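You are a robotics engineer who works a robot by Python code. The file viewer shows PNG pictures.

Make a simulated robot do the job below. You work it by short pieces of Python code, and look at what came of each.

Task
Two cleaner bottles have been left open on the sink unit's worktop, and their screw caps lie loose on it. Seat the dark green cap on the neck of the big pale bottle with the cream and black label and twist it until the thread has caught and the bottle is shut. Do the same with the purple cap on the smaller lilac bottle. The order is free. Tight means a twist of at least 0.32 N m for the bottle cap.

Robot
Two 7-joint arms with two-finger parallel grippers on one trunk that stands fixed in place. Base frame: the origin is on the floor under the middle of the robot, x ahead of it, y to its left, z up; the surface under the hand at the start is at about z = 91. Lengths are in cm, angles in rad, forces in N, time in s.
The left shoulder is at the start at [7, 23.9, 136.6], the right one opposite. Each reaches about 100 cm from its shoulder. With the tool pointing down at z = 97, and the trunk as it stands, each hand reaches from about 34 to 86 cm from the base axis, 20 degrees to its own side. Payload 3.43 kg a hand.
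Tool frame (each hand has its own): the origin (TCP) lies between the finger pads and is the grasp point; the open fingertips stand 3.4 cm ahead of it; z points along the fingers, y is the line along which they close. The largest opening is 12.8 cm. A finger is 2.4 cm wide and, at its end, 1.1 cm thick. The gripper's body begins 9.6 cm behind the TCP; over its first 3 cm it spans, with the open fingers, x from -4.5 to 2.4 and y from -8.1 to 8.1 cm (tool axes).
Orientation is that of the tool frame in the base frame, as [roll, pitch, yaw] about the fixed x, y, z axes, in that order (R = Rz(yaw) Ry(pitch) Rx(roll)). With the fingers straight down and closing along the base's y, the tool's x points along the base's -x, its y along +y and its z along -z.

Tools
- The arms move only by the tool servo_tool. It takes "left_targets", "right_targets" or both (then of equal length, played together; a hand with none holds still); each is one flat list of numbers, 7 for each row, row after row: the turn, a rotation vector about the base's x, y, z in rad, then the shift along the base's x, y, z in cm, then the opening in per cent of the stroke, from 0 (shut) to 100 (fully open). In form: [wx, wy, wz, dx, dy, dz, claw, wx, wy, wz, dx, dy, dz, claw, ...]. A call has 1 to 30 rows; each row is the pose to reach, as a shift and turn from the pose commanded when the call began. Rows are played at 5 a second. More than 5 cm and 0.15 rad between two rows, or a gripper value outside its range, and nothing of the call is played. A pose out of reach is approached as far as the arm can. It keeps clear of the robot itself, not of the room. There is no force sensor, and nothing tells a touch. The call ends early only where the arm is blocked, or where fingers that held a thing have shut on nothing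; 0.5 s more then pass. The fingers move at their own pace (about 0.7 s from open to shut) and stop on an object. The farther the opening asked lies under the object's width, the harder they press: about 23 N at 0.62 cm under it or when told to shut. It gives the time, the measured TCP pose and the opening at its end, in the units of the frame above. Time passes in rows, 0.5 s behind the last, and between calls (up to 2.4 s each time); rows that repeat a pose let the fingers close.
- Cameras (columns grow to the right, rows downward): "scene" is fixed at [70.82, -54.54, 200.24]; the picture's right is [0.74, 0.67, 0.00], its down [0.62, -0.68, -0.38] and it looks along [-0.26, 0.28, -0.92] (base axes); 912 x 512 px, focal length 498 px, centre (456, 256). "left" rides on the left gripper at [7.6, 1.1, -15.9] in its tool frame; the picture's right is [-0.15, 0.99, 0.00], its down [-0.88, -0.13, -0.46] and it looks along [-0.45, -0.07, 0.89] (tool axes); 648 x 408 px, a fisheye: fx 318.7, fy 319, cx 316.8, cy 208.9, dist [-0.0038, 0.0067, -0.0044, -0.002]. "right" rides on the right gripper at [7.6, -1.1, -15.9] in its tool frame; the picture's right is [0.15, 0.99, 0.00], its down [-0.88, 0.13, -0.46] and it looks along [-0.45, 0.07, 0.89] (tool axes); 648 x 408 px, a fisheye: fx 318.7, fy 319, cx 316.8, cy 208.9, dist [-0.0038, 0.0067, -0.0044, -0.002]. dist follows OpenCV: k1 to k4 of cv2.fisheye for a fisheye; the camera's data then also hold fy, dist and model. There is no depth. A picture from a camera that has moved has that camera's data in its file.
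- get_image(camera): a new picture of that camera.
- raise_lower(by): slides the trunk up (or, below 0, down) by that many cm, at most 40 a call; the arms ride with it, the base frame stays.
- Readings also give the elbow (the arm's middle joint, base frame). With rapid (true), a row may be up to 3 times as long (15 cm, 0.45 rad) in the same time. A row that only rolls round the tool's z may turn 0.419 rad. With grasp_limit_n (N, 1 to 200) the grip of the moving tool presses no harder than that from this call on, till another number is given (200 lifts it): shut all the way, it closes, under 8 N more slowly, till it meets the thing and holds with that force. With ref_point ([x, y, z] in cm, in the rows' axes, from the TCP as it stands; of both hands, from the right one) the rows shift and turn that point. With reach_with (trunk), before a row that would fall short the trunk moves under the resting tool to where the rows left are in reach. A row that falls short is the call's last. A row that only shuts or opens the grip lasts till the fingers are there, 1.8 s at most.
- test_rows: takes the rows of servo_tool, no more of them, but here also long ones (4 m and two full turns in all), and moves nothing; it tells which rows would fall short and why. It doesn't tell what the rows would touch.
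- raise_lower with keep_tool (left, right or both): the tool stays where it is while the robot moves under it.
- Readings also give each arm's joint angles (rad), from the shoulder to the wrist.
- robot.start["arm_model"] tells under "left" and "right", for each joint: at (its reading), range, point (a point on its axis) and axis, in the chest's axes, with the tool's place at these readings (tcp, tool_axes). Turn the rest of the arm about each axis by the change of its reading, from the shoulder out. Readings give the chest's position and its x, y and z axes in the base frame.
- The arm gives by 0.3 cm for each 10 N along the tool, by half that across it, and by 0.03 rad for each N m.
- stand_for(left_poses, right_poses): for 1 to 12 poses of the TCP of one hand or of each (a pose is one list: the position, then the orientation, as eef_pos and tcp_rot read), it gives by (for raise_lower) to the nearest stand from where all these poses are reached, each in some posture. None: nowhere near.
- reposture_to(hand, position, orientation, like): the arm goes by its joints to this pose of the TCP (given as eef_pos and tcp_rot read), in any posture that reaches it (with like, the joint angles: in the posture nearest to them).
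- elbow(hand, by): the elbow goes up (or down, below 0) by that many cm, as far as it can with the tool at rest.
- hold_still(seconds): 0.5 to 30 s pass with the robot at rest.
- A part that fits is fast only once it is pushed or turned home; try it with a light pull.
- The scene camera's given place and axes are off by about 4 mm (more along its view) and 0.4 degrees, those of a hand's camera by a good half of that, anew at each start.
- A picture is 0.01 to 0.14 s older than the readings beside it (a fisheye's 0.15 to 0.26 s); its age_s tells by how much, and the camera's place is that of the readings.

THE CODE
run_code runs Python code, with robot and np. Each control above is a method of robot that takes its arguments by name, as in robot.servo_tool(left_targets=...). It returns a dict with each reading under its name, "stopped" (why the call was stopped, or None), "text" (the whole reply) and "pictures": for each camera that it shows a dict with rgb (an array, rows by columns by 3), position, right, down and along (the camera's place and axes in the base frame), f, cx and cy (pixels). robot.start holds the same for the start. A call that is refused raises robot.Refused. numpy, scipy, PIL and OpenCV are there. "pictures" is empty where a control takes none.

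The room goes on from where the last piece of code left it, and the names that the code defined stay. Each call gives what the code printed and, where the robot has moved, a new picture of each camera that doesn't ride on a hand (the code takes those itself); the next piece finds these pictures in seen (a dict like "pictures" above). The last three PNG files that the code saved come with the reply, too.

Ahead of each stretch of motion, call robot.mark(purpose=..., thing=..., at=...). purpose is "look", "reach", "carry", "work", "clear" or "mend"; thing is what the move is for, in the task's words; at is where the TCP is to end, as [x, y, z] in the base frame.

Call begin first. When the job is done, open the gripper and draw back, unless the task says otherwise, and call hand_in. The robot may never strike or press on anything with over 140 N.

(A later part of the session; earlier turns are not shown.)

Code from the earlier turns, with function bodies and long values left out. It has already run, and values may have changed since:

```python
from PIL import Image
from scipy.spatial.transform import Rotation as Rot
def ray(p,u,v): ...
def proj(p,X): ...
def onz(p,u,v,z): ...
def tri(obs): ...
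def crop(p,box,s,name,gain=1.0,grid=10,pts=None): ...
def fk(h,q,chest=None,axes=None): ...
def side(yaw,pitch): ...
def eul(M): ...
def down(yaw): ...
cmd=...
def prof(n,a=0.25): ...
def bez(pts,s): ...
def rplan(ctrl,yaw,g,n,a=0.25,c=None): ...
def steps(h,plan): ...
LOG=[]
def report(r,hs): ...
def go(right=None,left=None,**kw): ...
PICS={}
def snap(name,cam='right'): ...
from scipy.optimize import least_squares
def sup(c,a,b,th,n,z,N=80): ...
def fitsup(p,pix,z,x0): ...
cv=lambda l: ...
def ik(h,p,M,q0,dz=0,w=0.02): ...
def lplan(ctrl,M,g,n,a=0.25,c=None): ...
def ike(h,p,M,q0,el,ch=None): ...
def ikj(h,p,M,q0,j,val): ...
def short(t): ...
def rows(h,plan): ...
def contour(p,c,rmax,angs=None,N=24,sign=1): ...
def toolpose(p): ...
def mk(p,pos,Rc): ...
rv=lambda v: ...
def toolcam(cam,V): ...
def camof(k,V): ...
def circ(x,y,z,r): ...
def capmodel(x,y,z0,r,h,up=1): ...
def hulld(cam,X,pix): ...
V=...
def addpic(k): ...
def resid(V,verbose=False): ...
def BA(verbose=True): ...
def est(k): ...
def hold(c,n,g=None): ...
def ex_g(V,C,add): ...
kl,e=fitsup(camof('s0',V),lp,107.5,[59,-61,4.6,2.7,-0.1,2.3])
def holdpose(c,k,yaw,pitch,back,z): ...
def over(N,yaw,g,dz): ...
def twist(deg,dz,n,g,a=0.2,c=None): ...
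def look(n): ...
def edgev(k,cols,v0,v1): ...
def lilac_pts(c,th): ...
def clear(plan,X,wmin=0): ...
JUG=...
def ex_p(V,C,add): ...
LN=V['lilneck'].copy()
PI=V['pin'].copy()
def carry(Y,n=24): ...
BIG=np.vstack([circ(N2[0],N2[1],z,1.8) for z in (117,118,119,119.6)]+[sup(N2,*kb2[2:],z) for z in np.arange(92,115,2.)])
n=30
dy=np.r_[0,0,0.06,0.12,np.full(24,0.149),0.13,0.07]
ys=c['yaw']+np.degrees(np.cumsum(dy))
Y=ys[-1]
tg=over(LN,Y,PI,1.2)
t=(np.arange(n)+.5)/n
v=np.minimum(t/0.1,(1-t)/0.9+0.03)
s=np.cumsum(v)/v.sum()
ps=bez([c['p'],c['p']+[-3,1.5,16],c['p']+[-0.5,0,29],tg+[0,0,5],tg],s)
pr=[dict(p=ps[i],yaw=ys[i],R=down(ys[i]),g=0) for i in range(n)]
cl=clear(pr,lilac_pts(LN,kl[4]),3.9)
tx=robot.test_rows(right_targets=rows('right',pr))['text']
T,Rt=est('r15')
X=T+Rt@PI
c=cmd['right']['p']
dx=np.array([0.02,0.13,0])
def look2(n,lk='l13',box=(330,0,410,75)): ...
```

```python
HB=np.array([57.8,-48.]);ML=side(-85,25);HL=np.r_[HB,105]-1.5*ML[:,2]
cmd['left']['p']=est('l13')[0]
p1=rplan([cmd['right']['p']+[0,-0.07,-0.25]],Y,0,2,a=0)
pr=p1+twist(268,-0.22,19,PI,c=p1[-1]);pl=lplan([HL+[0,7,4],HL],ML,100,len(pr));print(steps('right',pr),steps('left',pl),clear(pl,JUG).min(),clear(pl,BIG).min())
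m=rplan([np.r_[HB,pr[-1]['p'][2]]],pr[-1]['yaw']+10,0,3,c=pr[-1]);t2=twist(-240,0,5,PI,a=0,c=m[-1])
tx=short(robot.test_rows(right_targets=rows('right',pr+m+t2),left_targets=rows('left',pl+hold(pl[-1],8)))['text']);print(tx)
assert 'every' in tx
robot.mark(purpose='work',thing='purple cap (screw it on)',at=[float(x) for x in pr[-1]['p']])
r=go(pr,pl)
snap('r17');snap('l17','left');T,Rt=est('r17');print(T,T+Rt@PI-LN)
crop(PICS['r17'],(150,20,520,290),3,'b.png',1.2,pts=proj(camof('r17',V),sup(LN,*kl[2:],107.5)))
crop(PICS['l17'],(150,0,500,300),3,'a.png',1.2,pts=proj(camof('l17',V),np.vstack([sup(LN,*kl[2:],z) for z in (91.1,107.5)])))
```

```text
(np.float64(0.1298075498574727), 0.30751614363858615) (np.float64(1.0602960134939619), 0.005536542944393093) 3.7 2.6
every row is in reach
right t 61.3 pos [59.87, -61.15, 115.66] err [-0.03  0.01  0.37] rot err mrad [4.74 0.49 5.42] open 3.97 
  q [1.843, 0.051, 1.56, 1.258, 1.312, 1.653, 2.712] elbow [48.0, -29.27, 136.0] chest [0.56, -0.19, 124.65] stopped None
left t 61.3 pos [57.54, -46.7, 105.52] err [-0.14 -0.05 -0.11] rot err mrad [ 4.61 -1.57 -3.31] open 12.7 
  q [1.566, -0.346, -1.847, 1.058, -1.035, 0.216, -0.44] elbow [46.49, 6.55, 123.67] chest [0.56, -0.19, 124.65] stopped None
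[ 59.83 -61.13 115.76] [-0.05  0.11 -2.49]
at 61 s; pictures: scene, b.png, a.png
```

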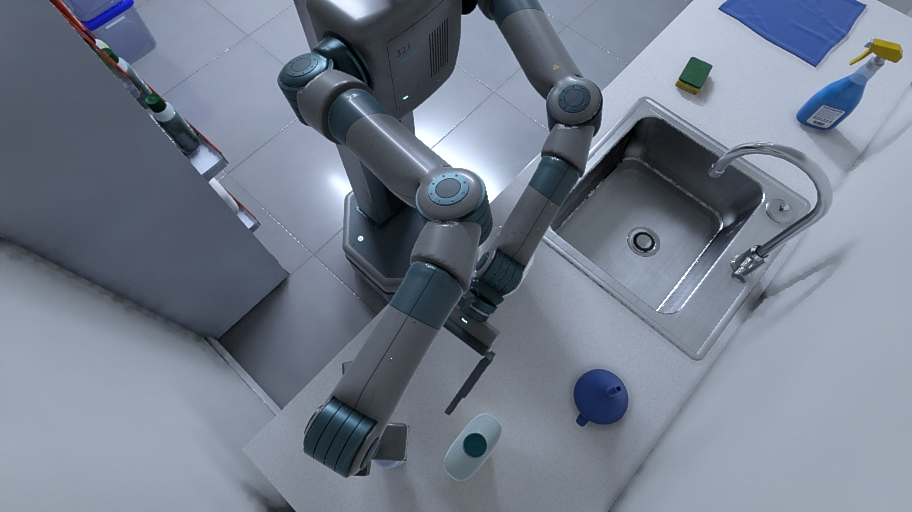

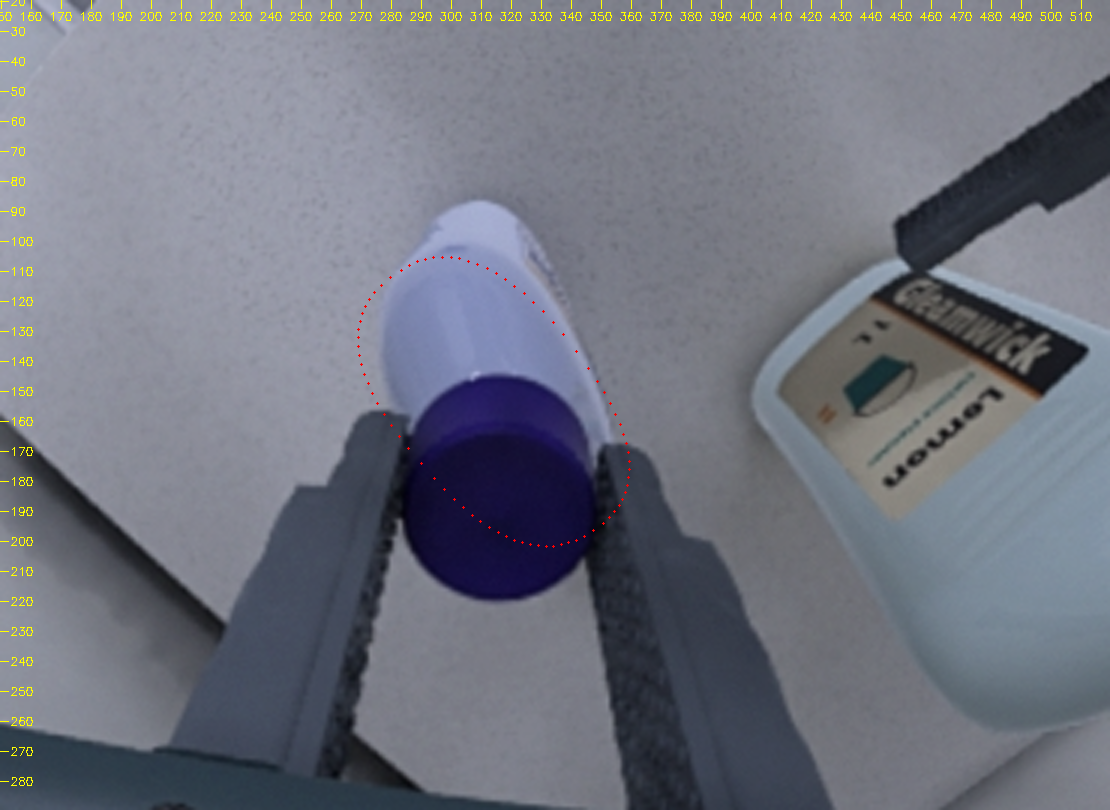

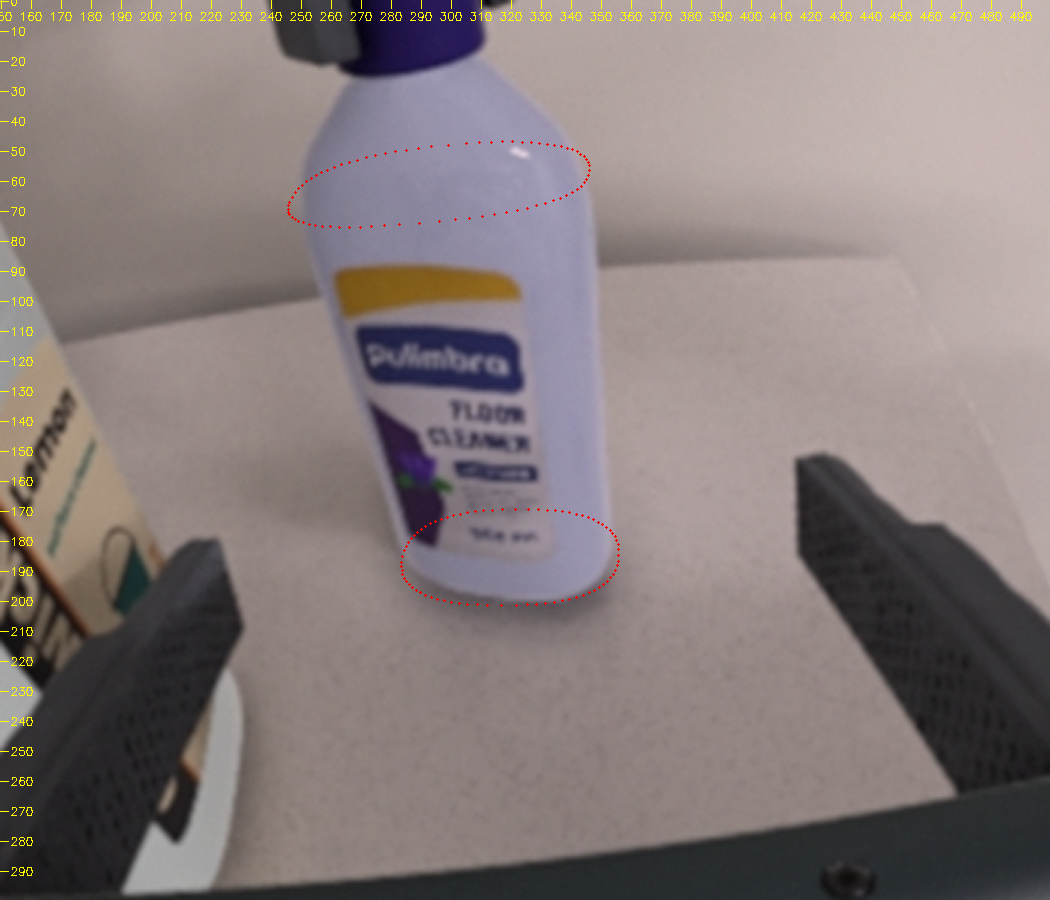

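```python
a=crop(PICS['l13'],(330,75,415,135),8,None,1.3);b=crop(PICS['l17'],(245,75,360,135),8,None,1.3)
Image.fromarray(np.hstack([a,b])).save('a.png')
def hit(cam,u,v,c,th,ab=(4.3,2.4),n=2.45):
    o,d=ray(cam,u,v);t=np.arange(5,80,0.005);X=o+t[:,None]*d;D=X[:,:2]-c[:2];x=D@[np.cos(th),np.sin(th)];y=D@[-np.sin(th),np.cos(th)]
    f=abs(x/ab[0])**n+abs(y/ab[1])**n;i=np.argmax(f<1) if (f<1).any() else f.argmin();return np.array([x[i],y[i],X[i,2]])
for k,pp in (('l13',[(350,101),(394,97)]),('l4',[(446,151),(504.5,156)]),('l17',[(262,98),(323.5,97)])):
    for th in (5,0,-5,-10,-15,-20,-25): print(k,th,[hit(camof(k,V),u,v,LN,np.radians(th)) for u,v in pp])
o=[]
for k,th in (('r15',-1),('r17',-15)):
    o.append(crop(PICS[k],(255,75,375,185),6,None,1.2,pts=proj(camof(k,V),sup(LN,4.35,2.4,np.radians(th),2.45,106.3))))
Image.fromarray(np.hstack(o)).save('b.png')
```

```text
l13 5 [array([  3.35,   1.75, 104.72]), array([ -2.47,   2.13, 104.85])]
l13 0 [array([  3.18,   1.84, 104.61]), array([ -2.62,   2.08, 104.94])]
l13 -5 [array([  3.02,   1.91, 104.51]), array([ -2.78,   2.02, 105.04])]
l13 -10 [array([  2.88,   1.98, 104.4 ]), array([ -2.95,   1.95, 105.13])]
l13 -15 [array([  2.75,   2.03, 104.3 ]), array([ -3.12,   1.87, 105.23])]
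l13 -20 [array([  2.63,   2.07, 104.19]), array([ -3.31,   1.77, 105.32])]
l13 -25 [array([  2.52,   2.11, 104.08]), array([ -3.5 ,   1.64, 105.42])]
l4 5 [array([  3.28,   1.79, 104.97]), array([ -2.75,   2.03, 104.8 ])]
l4 0 [array([  3.09,   1.89, 104.86]), array([ -2.85,   1.99, 104.93])]
l4 -5 [array([  2.91,   1.97, 104.75]), array([ -2.96,   1.95, 105.05])]
l4 -10 [array([  2.74,   2.04, 104.64]), array([ -3.09,   1.88, 105.17])]
l4 -15 [array([  2.58,   2.09, 104.54]), array([ -3.23,   1.81, 105.29])]
l4 -20 [array([  2.42,   2.14, 104.43]), array([ -3.38,   1.72, 105.41])]
l4 -25 [array([  2.28,   2.18, 104.32]), array([ -3.54,   1.61, 105.52])]
l17 5 [array([  3.28,   1.78, 105.26]), array([ -1.96,   2.25, 104.62])]
l17 0 [array([  3.18,   1.84, 105.12]), array([ -2.16,   2.2 , 104.7 ])]
l17 -5 [array([  3.11,   1.88, 104.97]), array([ -2.37,   2.15, 104.8 ])]
l17 -10 [array([  3.05,   1.9 , 104.82]), array([ -2.59,   2.09, 104.89])]
l17 -15 [array([  3.03,   1.92, 104.65]), array([ -2.81,   2.01, 105.  ])]
l17 -20 [array([  3.05,   1.9 , 104.45]), array([ -3.05,   1.9 , 105.1 ])]
l17 -25 [array([  3.15,   1.85, 104.21]), array([ -3.29,   1.78, 105.21])]
at 61 s; pictures: a.png, b.png
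```

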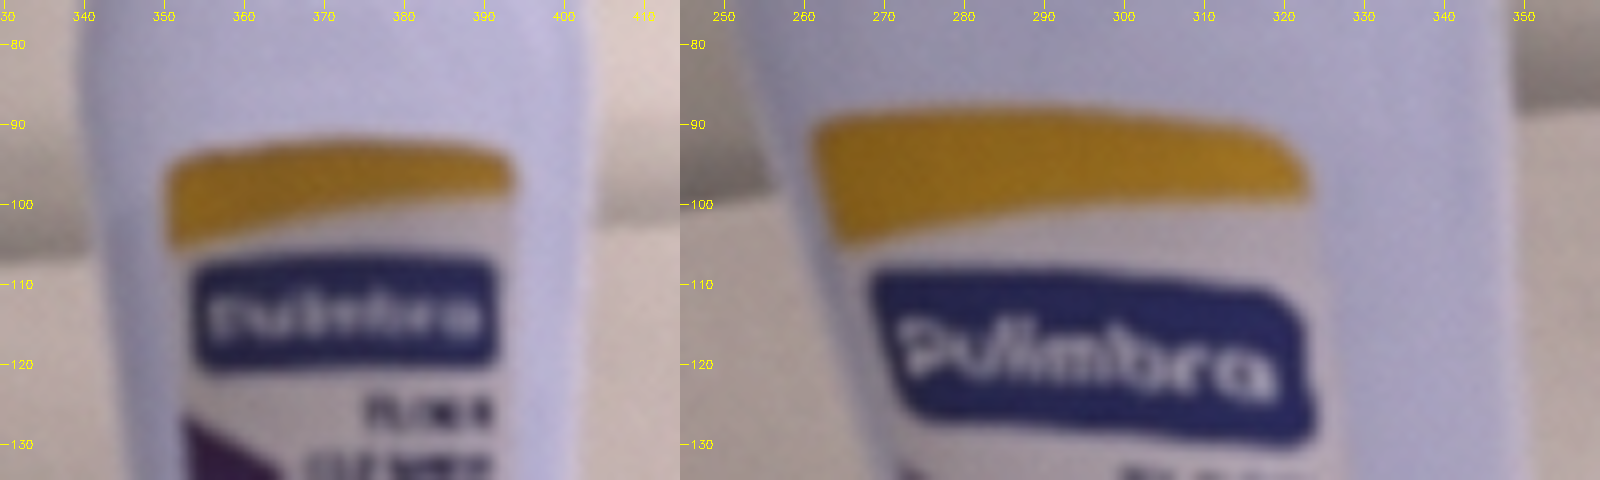

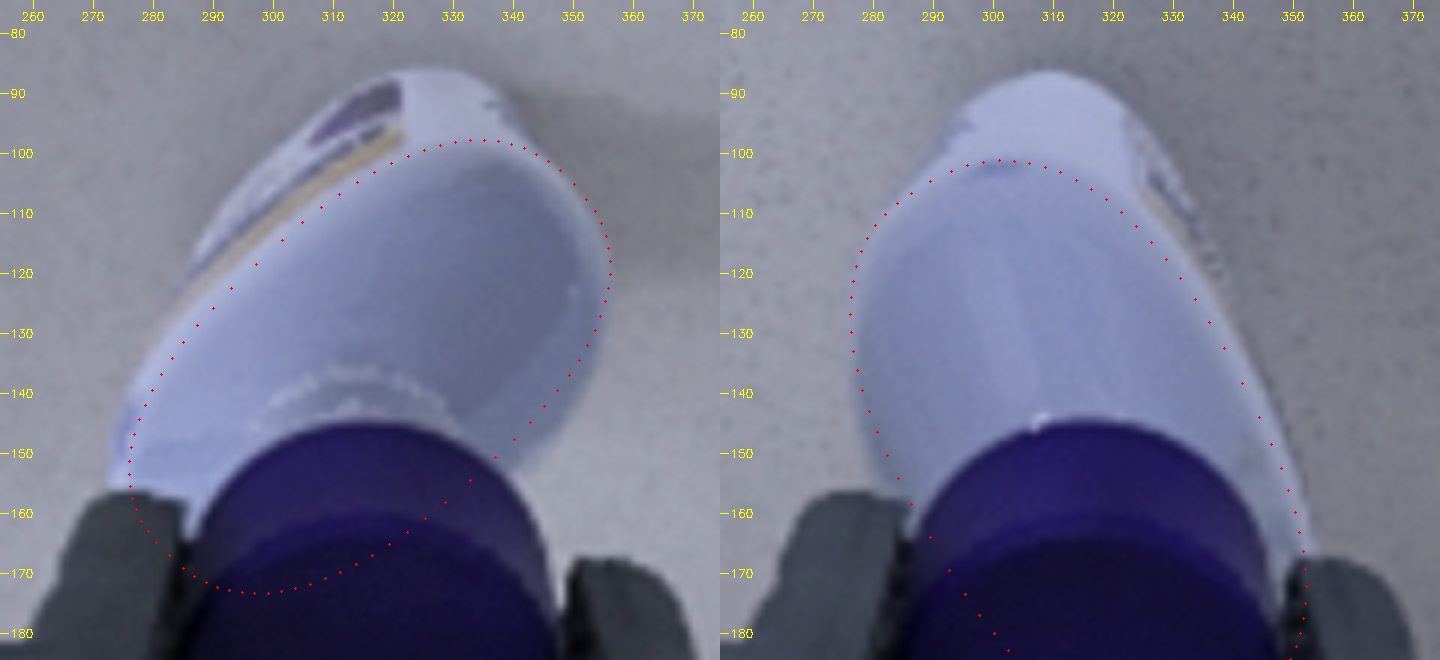

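```python
Z0=cmd['right']['p'][2]+0.4   # height at which the bottle just stands
T,Rt=est('l17');HB=(T+1.5*Rt[:,2])[:2];print(HB)
def capto(xy,z,yaw): return np.r_[np.array(xy)[:2]-(down(yaw)@PI)[:2],z]
y0=cmd['right']['yaw']
robot.mark(purpose='carry',thing='lilac bottle into the left hand (which cannot reach it where it stands)',at=[float(x) for x in capto(HB,Z0,y0+25)])
r=go(rplan([capto(LN,Z0+1.1,y0+6)],y0+6,0,4,a=0.35))
snap('r18');snap('l18','left')
a=crop(PICS['l17'],(220,0,400,220),4,None,1.2);b=crop(PICS['l18'],(220,0,400,220),4,None,1.2)
Image.fromarray(np.hstack([a,b])).save('a.png')
```

```text
[ 57.71 -47.99]
right t 62.5 pos [59.83, -61.23, 116.6] err [-0.07 -0.03 -0.19] rot err mrad [ 3.24 -0.45 -5.3 ] open 3.97 
  q [1.871, 0.051, 1.573, 1.253, 1.285, 1.648, 2.623] elbow [47.79, -29.24, 137.17] chest [0.61, -0.3, 124.56] stopped None
at 62 s; pictures: scene, a.png
```

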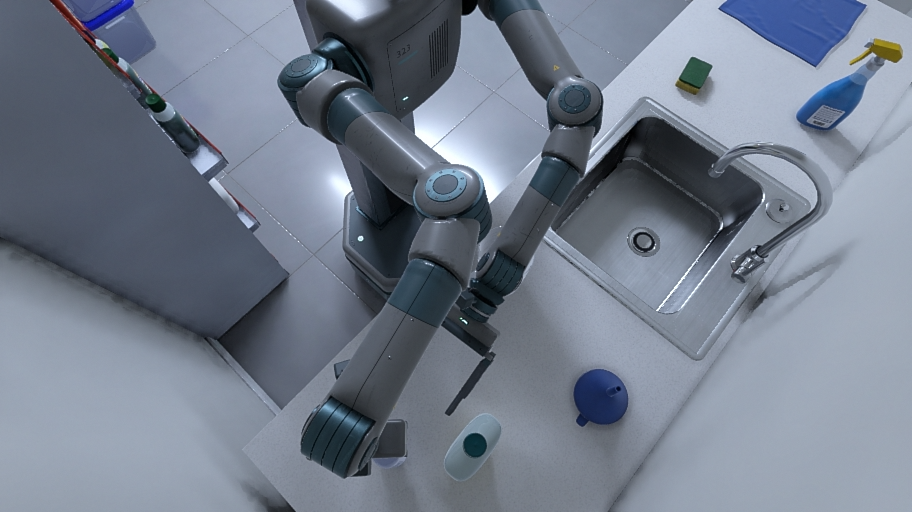

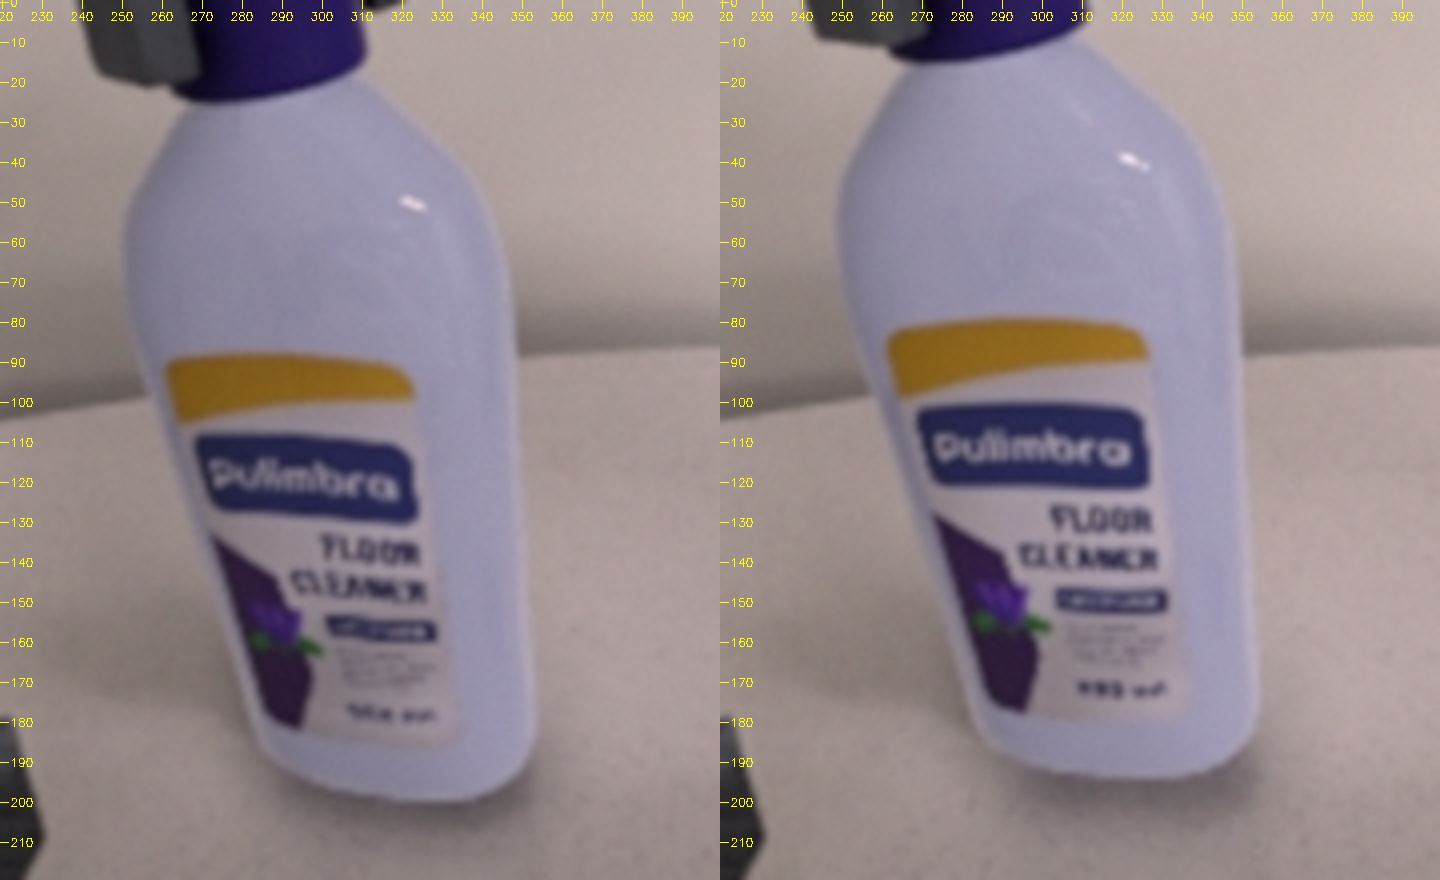

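```python
y1=y0+25
tg=capto(HB,Z0,y1)
pr=rplan([capto((58.3,-55),Z0+1.5,y1),tg+[0,0,1.8],tg+[0,0,1.2],tg],y1,0,12,a=0.4)
for w in pr: print(w['p']-tg)
tx=short(robot.test_rows(right_targets=rows('right',pr))['text']);print(tx);assert 'every' in tx
r=go(pr);report(r,['left'])
snap('r19');snap('l19','left');T,Rt=est('r19');X=T+Rt@PI;print(X);Tl,Rl=est('l19');print(Rl.T@(np.r_[X[:2],105]-Tl))
crop(PICS['r19'],(200,40,480,270),4,'b.png',1.2,pts=proj(camof('r19',V),sup(X,4.35,2.45,np.radians(5),2.45,106.3)))
crop(PICS['l19'],(150,0,500,300),3,'a.png',1.2,pts=proj(camof('l19',V),sup(X,4.35,2.45,np.radians(5),2.45,105)))
```

```text
[  1.95 -12.93   1.11]
[  1.82 -12.34   1.15]
[  1.62 -11.34   1.21]
[ 1.35 -9.95  1.29]
[ 1.04 -8.14  1.38]
[ 0.75 -6.22  1.44]
[ 0.48 -4.28  1.47]
[ 0.26 -2.47  1.41]
[ 0.1  -1.06  1.23]
[ 0.02 -0.17  0.78]
[ 0.  -0.   0.2]
[0. 0. 0.]
every row is in reach
right t 65.2 pos [58.0, -48.01, 115.69] err [0.1  0.06 0.  ] rot err mrad [ 2.76  1.98 -0.91] open 3.97 
  q [1.887, -0.271, 1.604, 1.628, 1.269, 1.606, 2.244] elbow [47.16, -15.67, 137.62] chest [0.56, -0.21, 124.64] stopped None
left t 65.2 pos [57.84, -46.63, 105.47] err [ 0.16  0.02 -0.16] rot err mrad [ 6.53 -0.55 -3.12] open 12.7 
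  q [1.566, -0.346, -1.847, 1.058, -1.037, 0.218, -0.442] elbow [46.2, 6.4, 123.69] chest [0.56, -0.21, 124.64] stopped None
[ 57.73 -47.93 111.66]
[0.07 0.2  1.34]
at 65 s; pictures: scene, b.png, a.png
```

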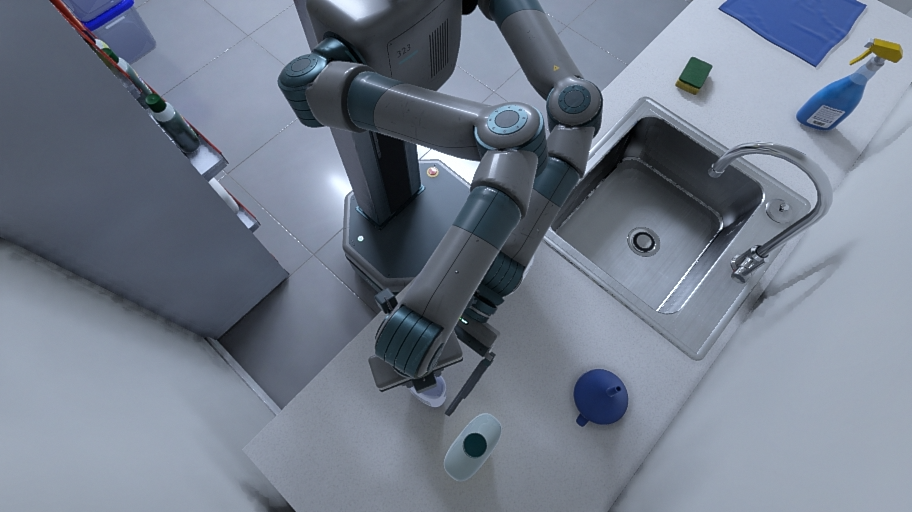

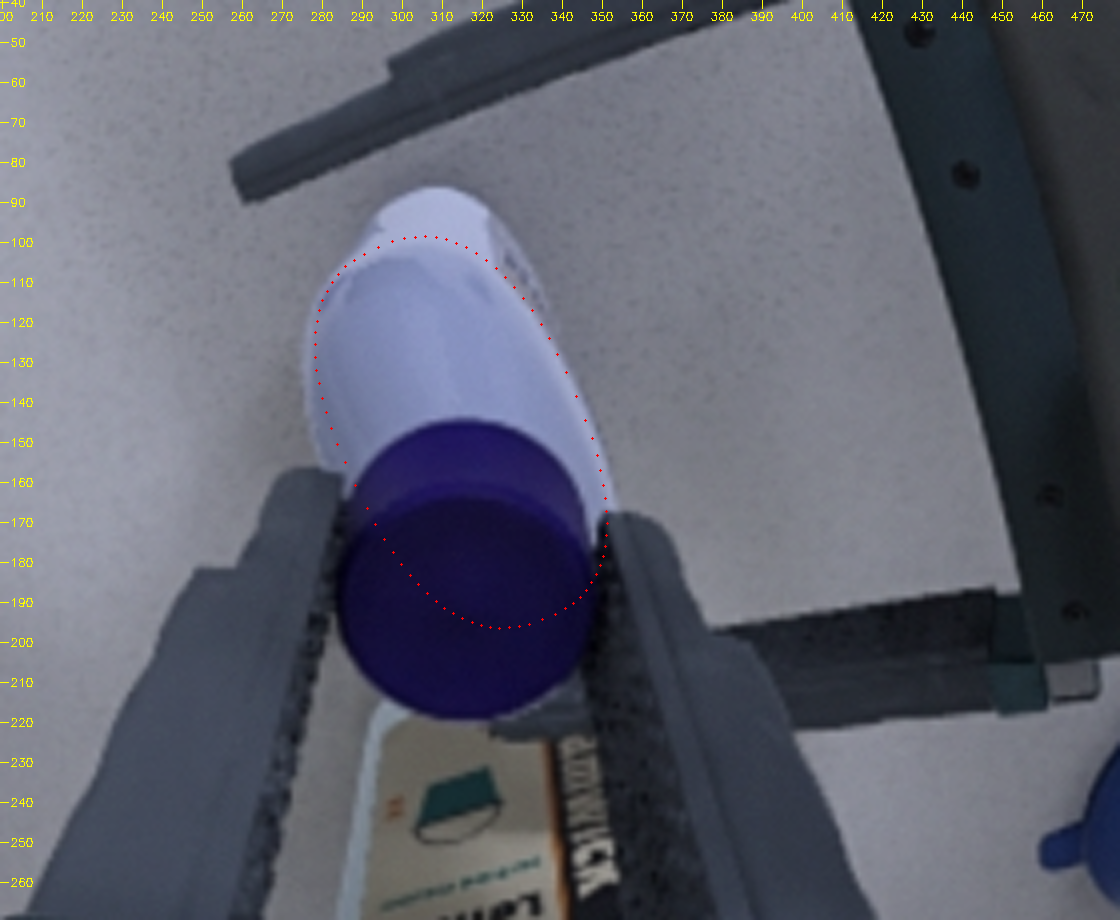

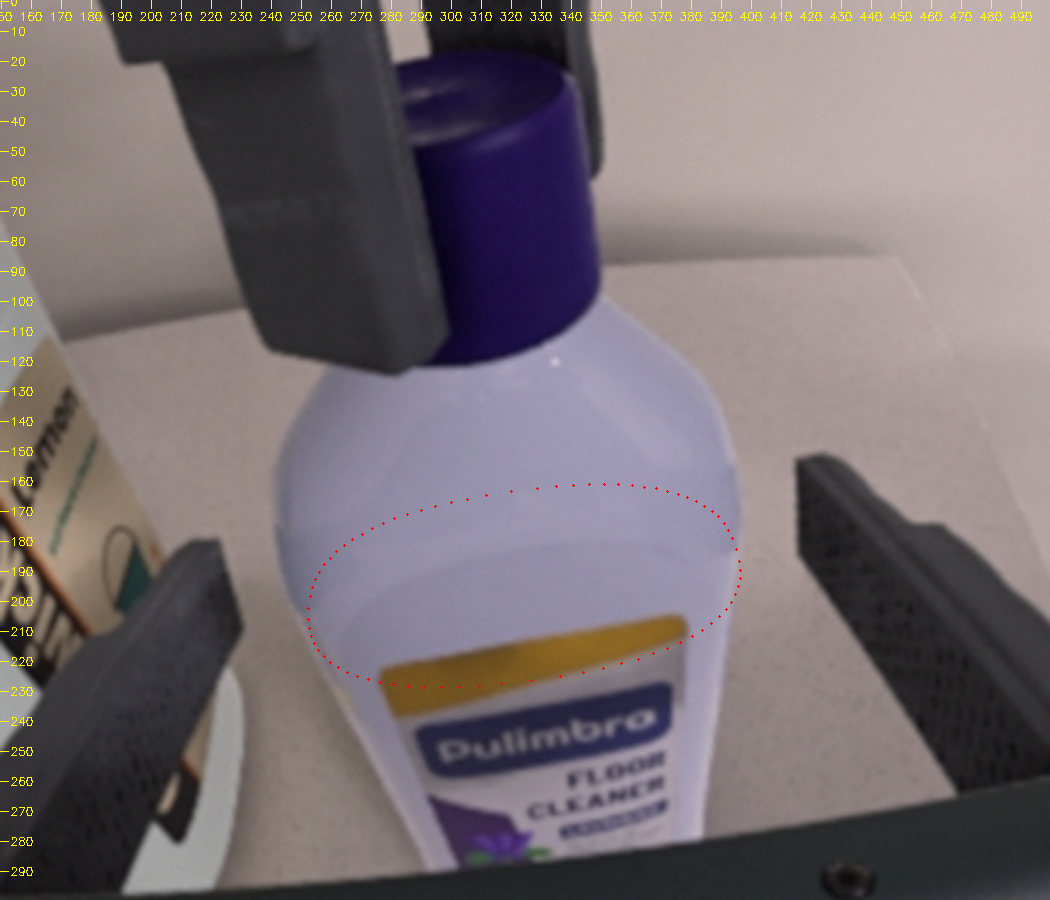

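```python
robot.mark(purpose='work',thing='purple cap (screw it tight, bottle held)',at=[float(x) for x in cmd['right']['p']])
c=cmd['left'];pl=hold(c,1,86)+hold(c,1,75)+hold(c,1,69)+hold(c,1,0)
t=twist(38,-0.12,6,PI);pr=hold(cmd['right'],4)+t;pl+=hold(pl[-1],6)
r=go(pr,pl)
def look3(n):
    snap('r%d'%n);snap('l%d'%n,'left')
    for h in ('right','left'):
        T,Rt=est(h[0]+str(n));print(h,T,1000*Rot.from_matrix(Rt@cmd[h]['R'].T).as_rotvec())
    crop(PICS['r%d'%n],(200,40,480,270),3,'b.png',1.2);crop(PICS['l%d'%n],(150,0,500,300),3,'a.png',1.2)
look3(20)
```

```text
right t 68.2 pos [57.91, -48.14, 115.57] err [0.1  0.03 0.  ] rot err mrad [ 4.3   0.3  -0.69] open 3.97 
  q [1.841, -0.269, 1.543, 1.628, 1.309, 1.653, 2.89] elbow [47.39, -15.71, 135.72] chest [0.61, -0.16, 124.71] stopped None
left t 68.2 pos [57.78, -46.63, 105.49] err [ 0.1   0.02 -0.14] rot err mrad [ 5.54 -0.63 -0.12] open 8.83 
  q [1.564, -0.347, -1.848, 1.058, -1.037, 0.215, -0.44] elbow [46.2, 6.4, 123.69] chest [0.61, -0.16, 124.71] stopped None
right [ 57.9  -48.04 115.71] [ 4.21 -0.51 -0.62]
left [ 57.77 -46.68 105.52] [ 5.03 -0.6  -0.71]
at 68 s; pictures: scene, b.png, a.png
```

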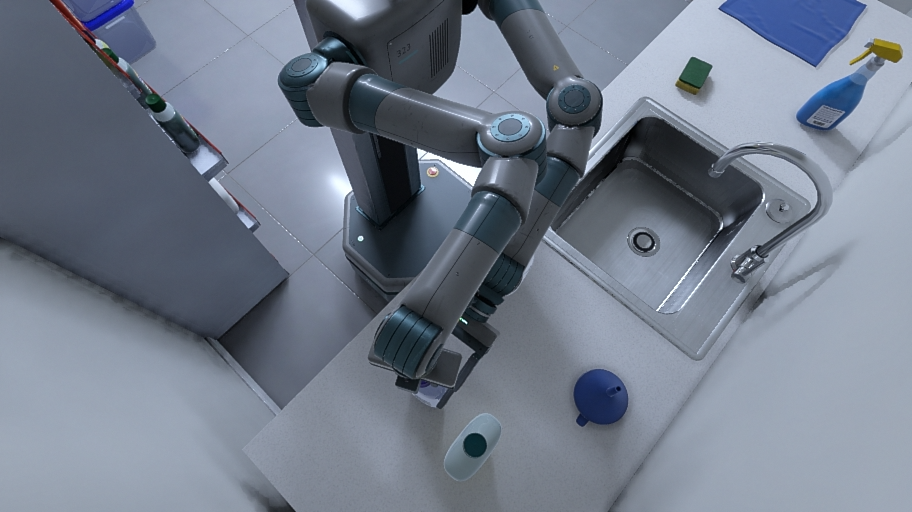

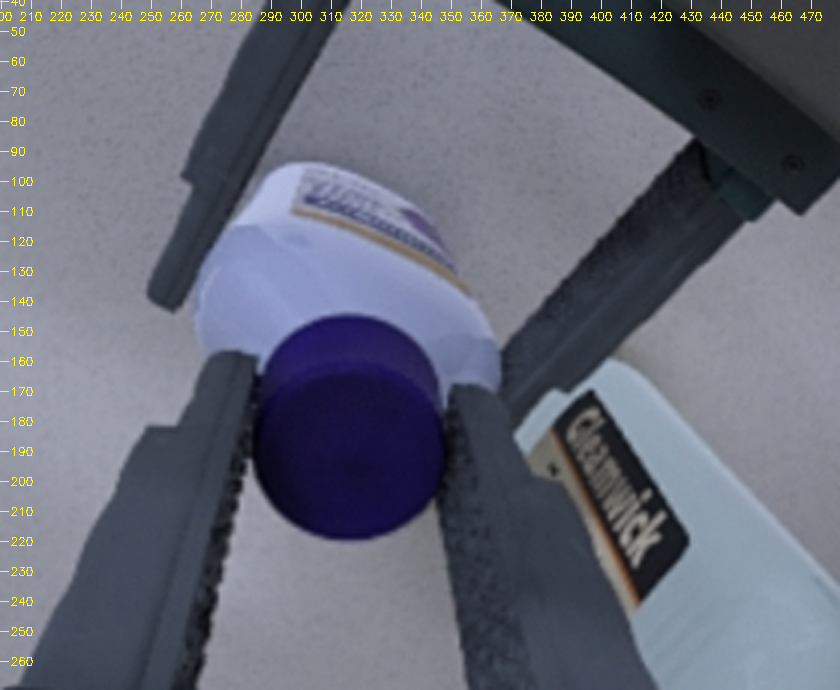

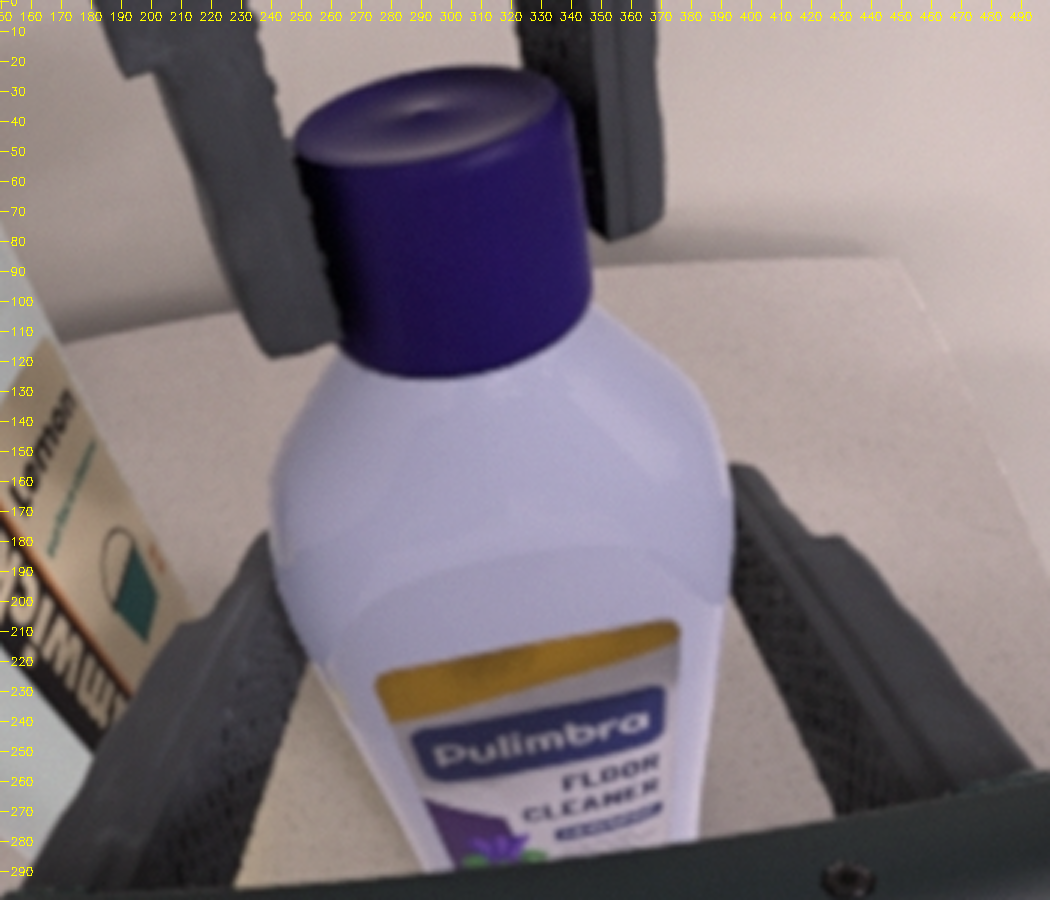

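```python
c=cmd['right'];pr=hold(c,1,46);t=twist(-200,0.05,12,PI)
for w in t: w['g']=46
pr+=t+hold(t[-1],1,0);pr+=twist(140,-0.12,12,PI,c=pr[-1]);print(len(pr),steps('right',pr))
tx=short(robot.test_rows(right_targets=rows('right',pr))['text']);print(tx);assert 'every' in tx
robot.mark(purpose='work',thing='purple cap (grip anew and screw it tight)',at=[float(x) for x in pr[-1]['p']])
r=go(pr);report(r,['left']);look3(21)
```

```text
26 (np.float64(0.07499901165368095), 0.3611026038608961)
every row is in reach
right t 75.4 pos [58.08, -47.92, 115.61] err [0.16 0.07 0.11] rot err mrad [-0.87 -3.95 10.12] open 3.98 
  q [1.911, -0.272, 1.641, 1.63, 1.25, 1.571, 1.859] elbow [46.71, -15.49, 138.6] chest [0.56, -0.17, 124.57] stopped None
left t 75.4 pos [57.61, -46.76, 105.51] err [-0.07 -0.11 -0.12] rot err mrad [ 4.99 -6.69 -7.45] open 8.83 
  q [1.559, -0.344, -1.838, 1.059, -1.038, 0.223, -0.456] elbow [46.23, 6.4, 123.44] chest [0.56, -0.17, 124.57] stopped None
right [ 58.05 -47.97 115.75] [-0.53 -4.25  8.67]
left [ 57.6  -46.69 105.58] [ 4.42 -5.91 -9.48]
at 75 s; pictures: scene, b.png, a.png
```

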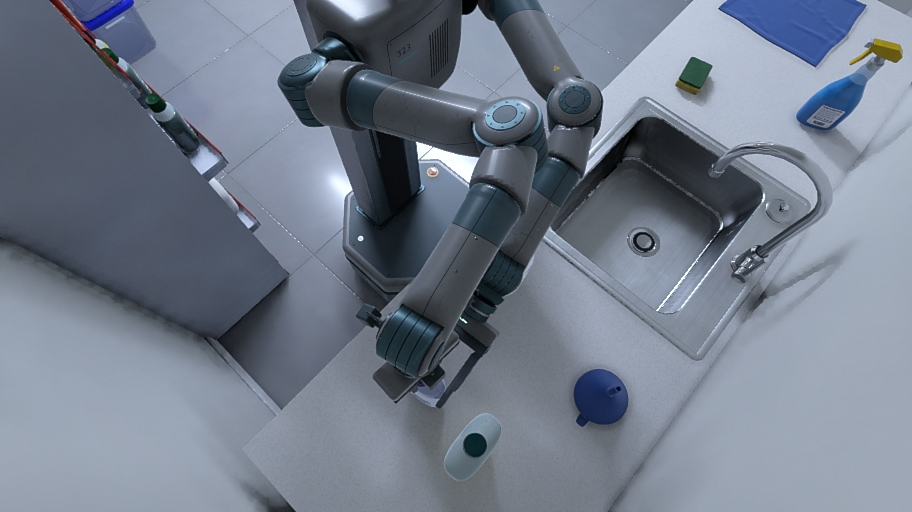

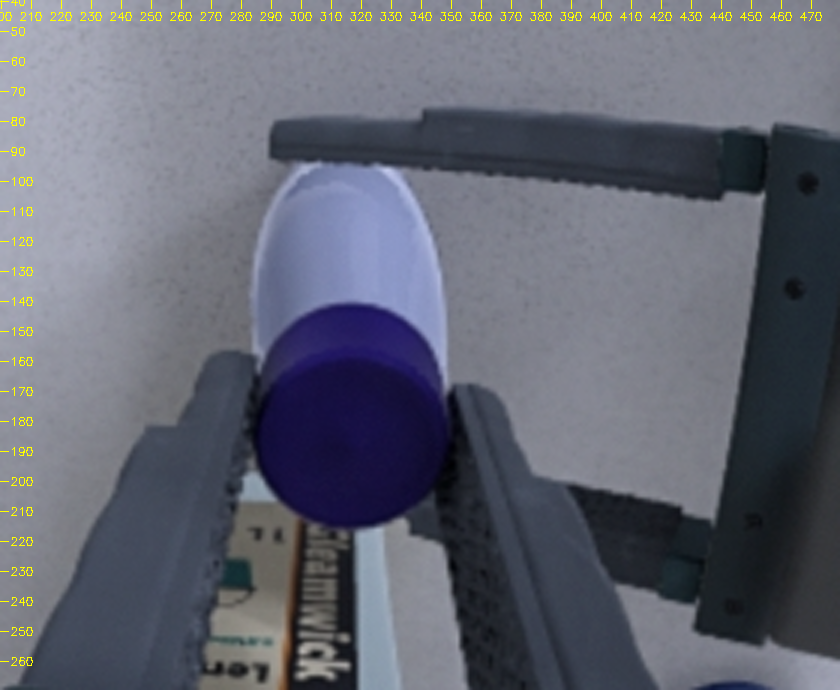

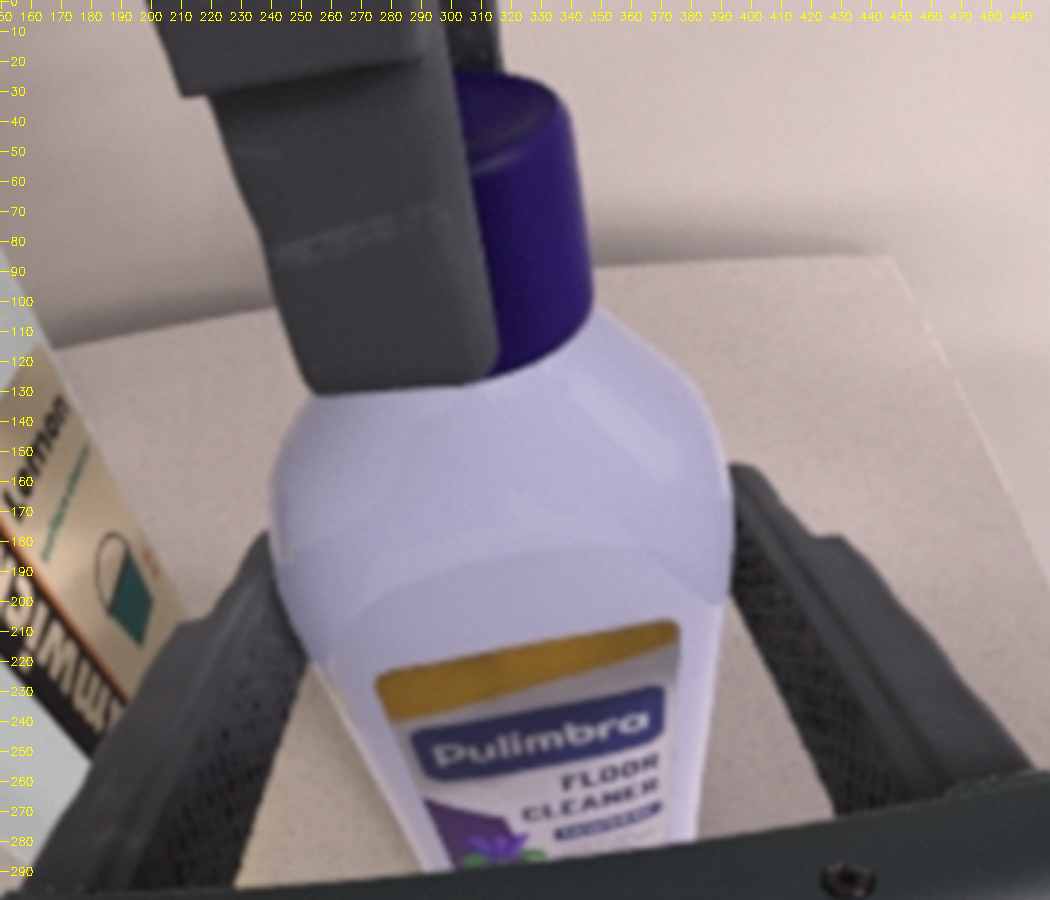

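```python
print([ (edgev(k,range(322,336),108,132),edgev(k,range(320,328),15,34)) for k in ('l20','l21')])
def seat(k):
    p=PICS[k];C=np.vstack([contour(p,(316,186),38,angs=np.arange(45,151,10)),contour(p,(316,172),38,angs=np.arange(215,331,10))]);c=V['purple']
    s=least_squares(lambda g:hulld(toolcam('right',V),capmodel(g[0],g[1],4.14,c[2],c[3],-1),C),[0.2,0],loss='soft_l1');return np.r_[s.x,4.14]
PI=seat('r21');print(PI)
robot.mark(purpose='work',thing='purple cap (screw it tight)',at=[float(x) for x in cmd['right']['p']])
r=go(twist(35,0,5,PI));report(r,['left']);look3(22);print(seat('r22'),edgev('l22',range(322,336),108,132))
```

```text
[(117.47, 24.13), (120.03, 25.01)]
[ 0.48 -0.    4.14]
right t 76.8 pos [57.86, -48.22, 115.55] err [0.05 0.04 0.05] rot err mrad [-3.56  2.9   7.98] open 4.03 
  q [1.869, -0.269, 1.583, 1.627, 1.283, 1.614, 2.454] elbow [47.4, -15.9, 137.02] chest [0.51, -0.18, 124.55] stopped None
left t 76.8 pos [57.59, -46.72, 105.53] err [-0.09 -0.07 -0.1 ] rot err mrad [  2.8   -4.29 -12.88] open 8.73 
  q [1.559, -0.342, -1.836, 1.061, -1.038, 0.222, -0.454] elbow [46.44, 6.63, 123.15] chest [0.51, -0.18, 124.55] stopped None
right [ 57.84 -48.24 115.63] [-3.09  1.31  7.21]
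left [ 57.51 -46.7  105.6 ] [  2.34  -4.28 -12.36]
[ 0.35 -0.01  4.14] 117.99
at 77 s; pictures: scene, b.png, a.png
```

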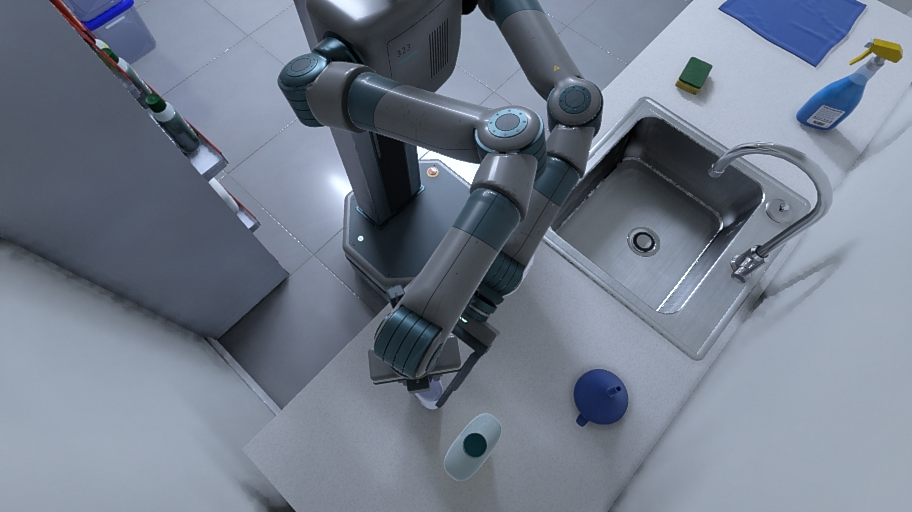

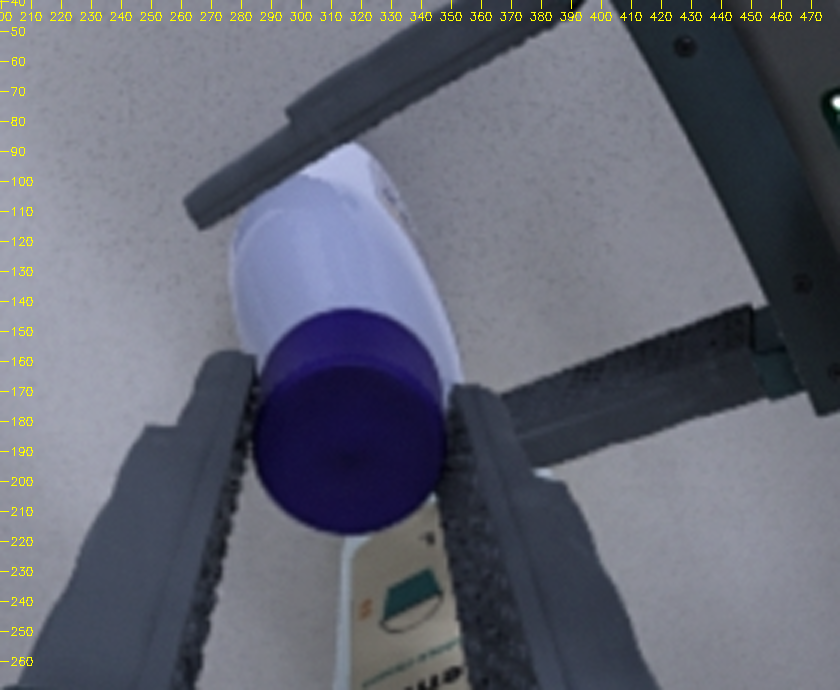

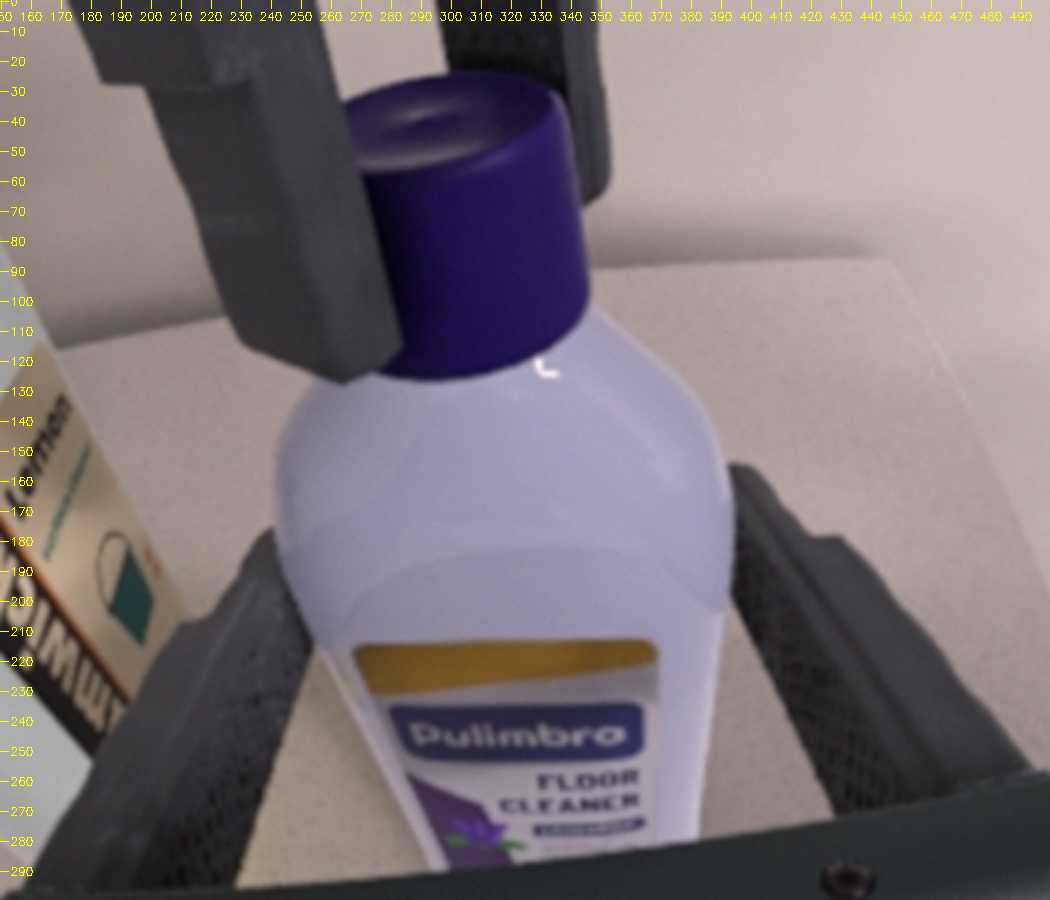

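```python
def heading(k,pp,c,ths=np.arange(-30,31,1.)):
    cam=camof(k,V);o=np.array([[*hit(cam,*pp[0],c,np.radians(th)),*hit(cam,*pp[1],c,np.radians(th))] for th in ths])
    return ths[np.argmin(abs(o[:,0]+o[:,3]))],ths[np.argmin(abs(o[:,2]-o[:,5]))]
for k,pp in (('l21',[(275,224.5),(376,205.5)]),('l22',[(267.5,215),(368.5,212.5)])):
    T,Rt=est(k);print(k,heading(k,pp,T+1.35*Rt[:,2]))
for i in range(-14,0):
    c,r=LOG[i];print(r['t'],r['left_opening'],r['right_opening'],[round(1000*Rot.from_matrix(Rot.from_euler('xyz',r[h+'_tcp_rot']).as_matrix()@c[h]['R'].T).as_rotvec()[2],1) for h in ('right','left')])
```

```text
l21 (np.float64(13.0), np.float64(7.0))
l22 (np.float64(-1.0), np.float64(-4.0))
30.8 5.92 3.58 [np.float64(4.6), np.float64(-0.9)]
33.0 5.92 3.58 [np.float64(2.7), np.float64(-4.1)]
37.4 5.88 3.5 [np.float64(3.0), np.float64(-1.8)]
40.0 5.88 3.57 [np.float64(19.9), np.float64(-16.9)]
45.9 12.7 6.7 [np.float64(-0.1), np.float64(5.2)]
48.1 12.7 3.97 [np.float64(-2.1), np.float64(6.2)]
54.7 12.7 3.97 [np.float64(2.1), np.float64(4.3)]
56.5 12.7 3.97 [np.float64(-0.9), np.float64(5.2)]
61.3 12.7 3.97 [np.float64(5.4), np.float64(-3.3)]
62.5 12.7 3.97 [np.float64(-5.3), np.float64(-2.2)]
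65.2 12.7 3.97 [np.float64(-0.9), np.float64(-3.1)]
68.2 8.83 3.97 [np.float64(-0.7), np.float64(-0.1)]
75.4 8.83 3.98 [np.float64(10.1), np.float64(-7.4)]
76.8 8.73 4.03 [np.float64(8.0), np.float64(-12.9)]
at 77 s; pictures: none, as the robot has not moved
```

```python
PI=seat('r22');c=cmd['right'];cl=cmd['left']
t=twist(-24,0,5,PI,a=0.3)
for w,dz in zip(t,(0.45,0.65,0.65,0.4,0.05)): w['p']=w['p']+[0,0,dz]
pr=hold(c,1)+t+hold(t[-1],2);pl=hold(cl,5,80)+hold(cl,1,75)+hold(cl,1,69)+hold(cl,1,0)
robot.mark(purpose='mend',thing='lilac bottle (slipped in the left fingers; hold it anew)',at=[float(x) for x in pr[-1]['p']])
r=go(pr,pl);look3(23);a=crop(PICS['l23'],(150,0,500,300),2,None,1.2)
robot.mark(purpose='work',thing='purple cap (screw it tight)',at=[float(x) for x in cmd['right']['p']])
r=go(twist(18,-0.05,5,PI));report(r,['left']);look3(24)
b=crop(PICS['l24'],(150,0,500,300),2,None,1.2);Image.fromarray(np.hstack([a,b])).save('a.png')
```

```text
right t 80.0 pos [57.89, -48.18, 115.57] err [ 0.01 -0.05  0.02] rot err mrad [ 0.05 -2.09  5.1 ] open 4.03 
  q [1.892, -0.267, 1.614, 1.628, 1.265, 1.593, 2.047] elbow [47.21, -15.83, 137.88] chest [0.57, -0.18, 124.55] stopped None
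left t 80.0 pos [57.63, -46.8, 105.48] err [-0.05 -0.15 -0.15] rot err mrad [ 8.49  0.03 -5.03] open 8.57 
  q [1.564, -0.347, -1.843, 1.056, -1.037, 0.225, -0.443] elbow [46.45, 6.54, 123.44] chest [0.57, -0.18, 124.55] stopped None
right [ 57.88 -48.21 115.7 ] [ 0.74 -2.12  3.8 ]
left [ 57.65 -46.73 105.54] [ 8.43  0.68 -6.14]
right t 81.4 pos [57.93, -48.13, 115.61] err [0.1  0.1  0.11] rot err mrad [-0.85  5.31 16.27] open 3.95 
  q [1.876, -0.269, 1.593, 1.628, 1.274, 1.611, 2.346] elbow [47.4, -15.78, 137.23] chest [0.56, -0.15, 124.59] stopped None
left t 81.4 pos [57.82, -46.62, 105.54] err [ 0.14  0.03 -0.09] rot err mrad [ 2.29  2.15 -5.63] open 8.57 
  q [1.552, -0.342, -1.827, 1.054, -1.037, 0.234, -0.461] elbow [46.12, 6.81, 122.82] chest [0.56, -0.15, 124.59] stopped None
right [ 57.86 -48.13 115.7 ] [-0.91  3.88 15.82]
left [ 57.78 -46.53 105.6 ] [ 3.1   1.88 -7.97]
at 81 s; pictures: scene, b.png, a.png
```

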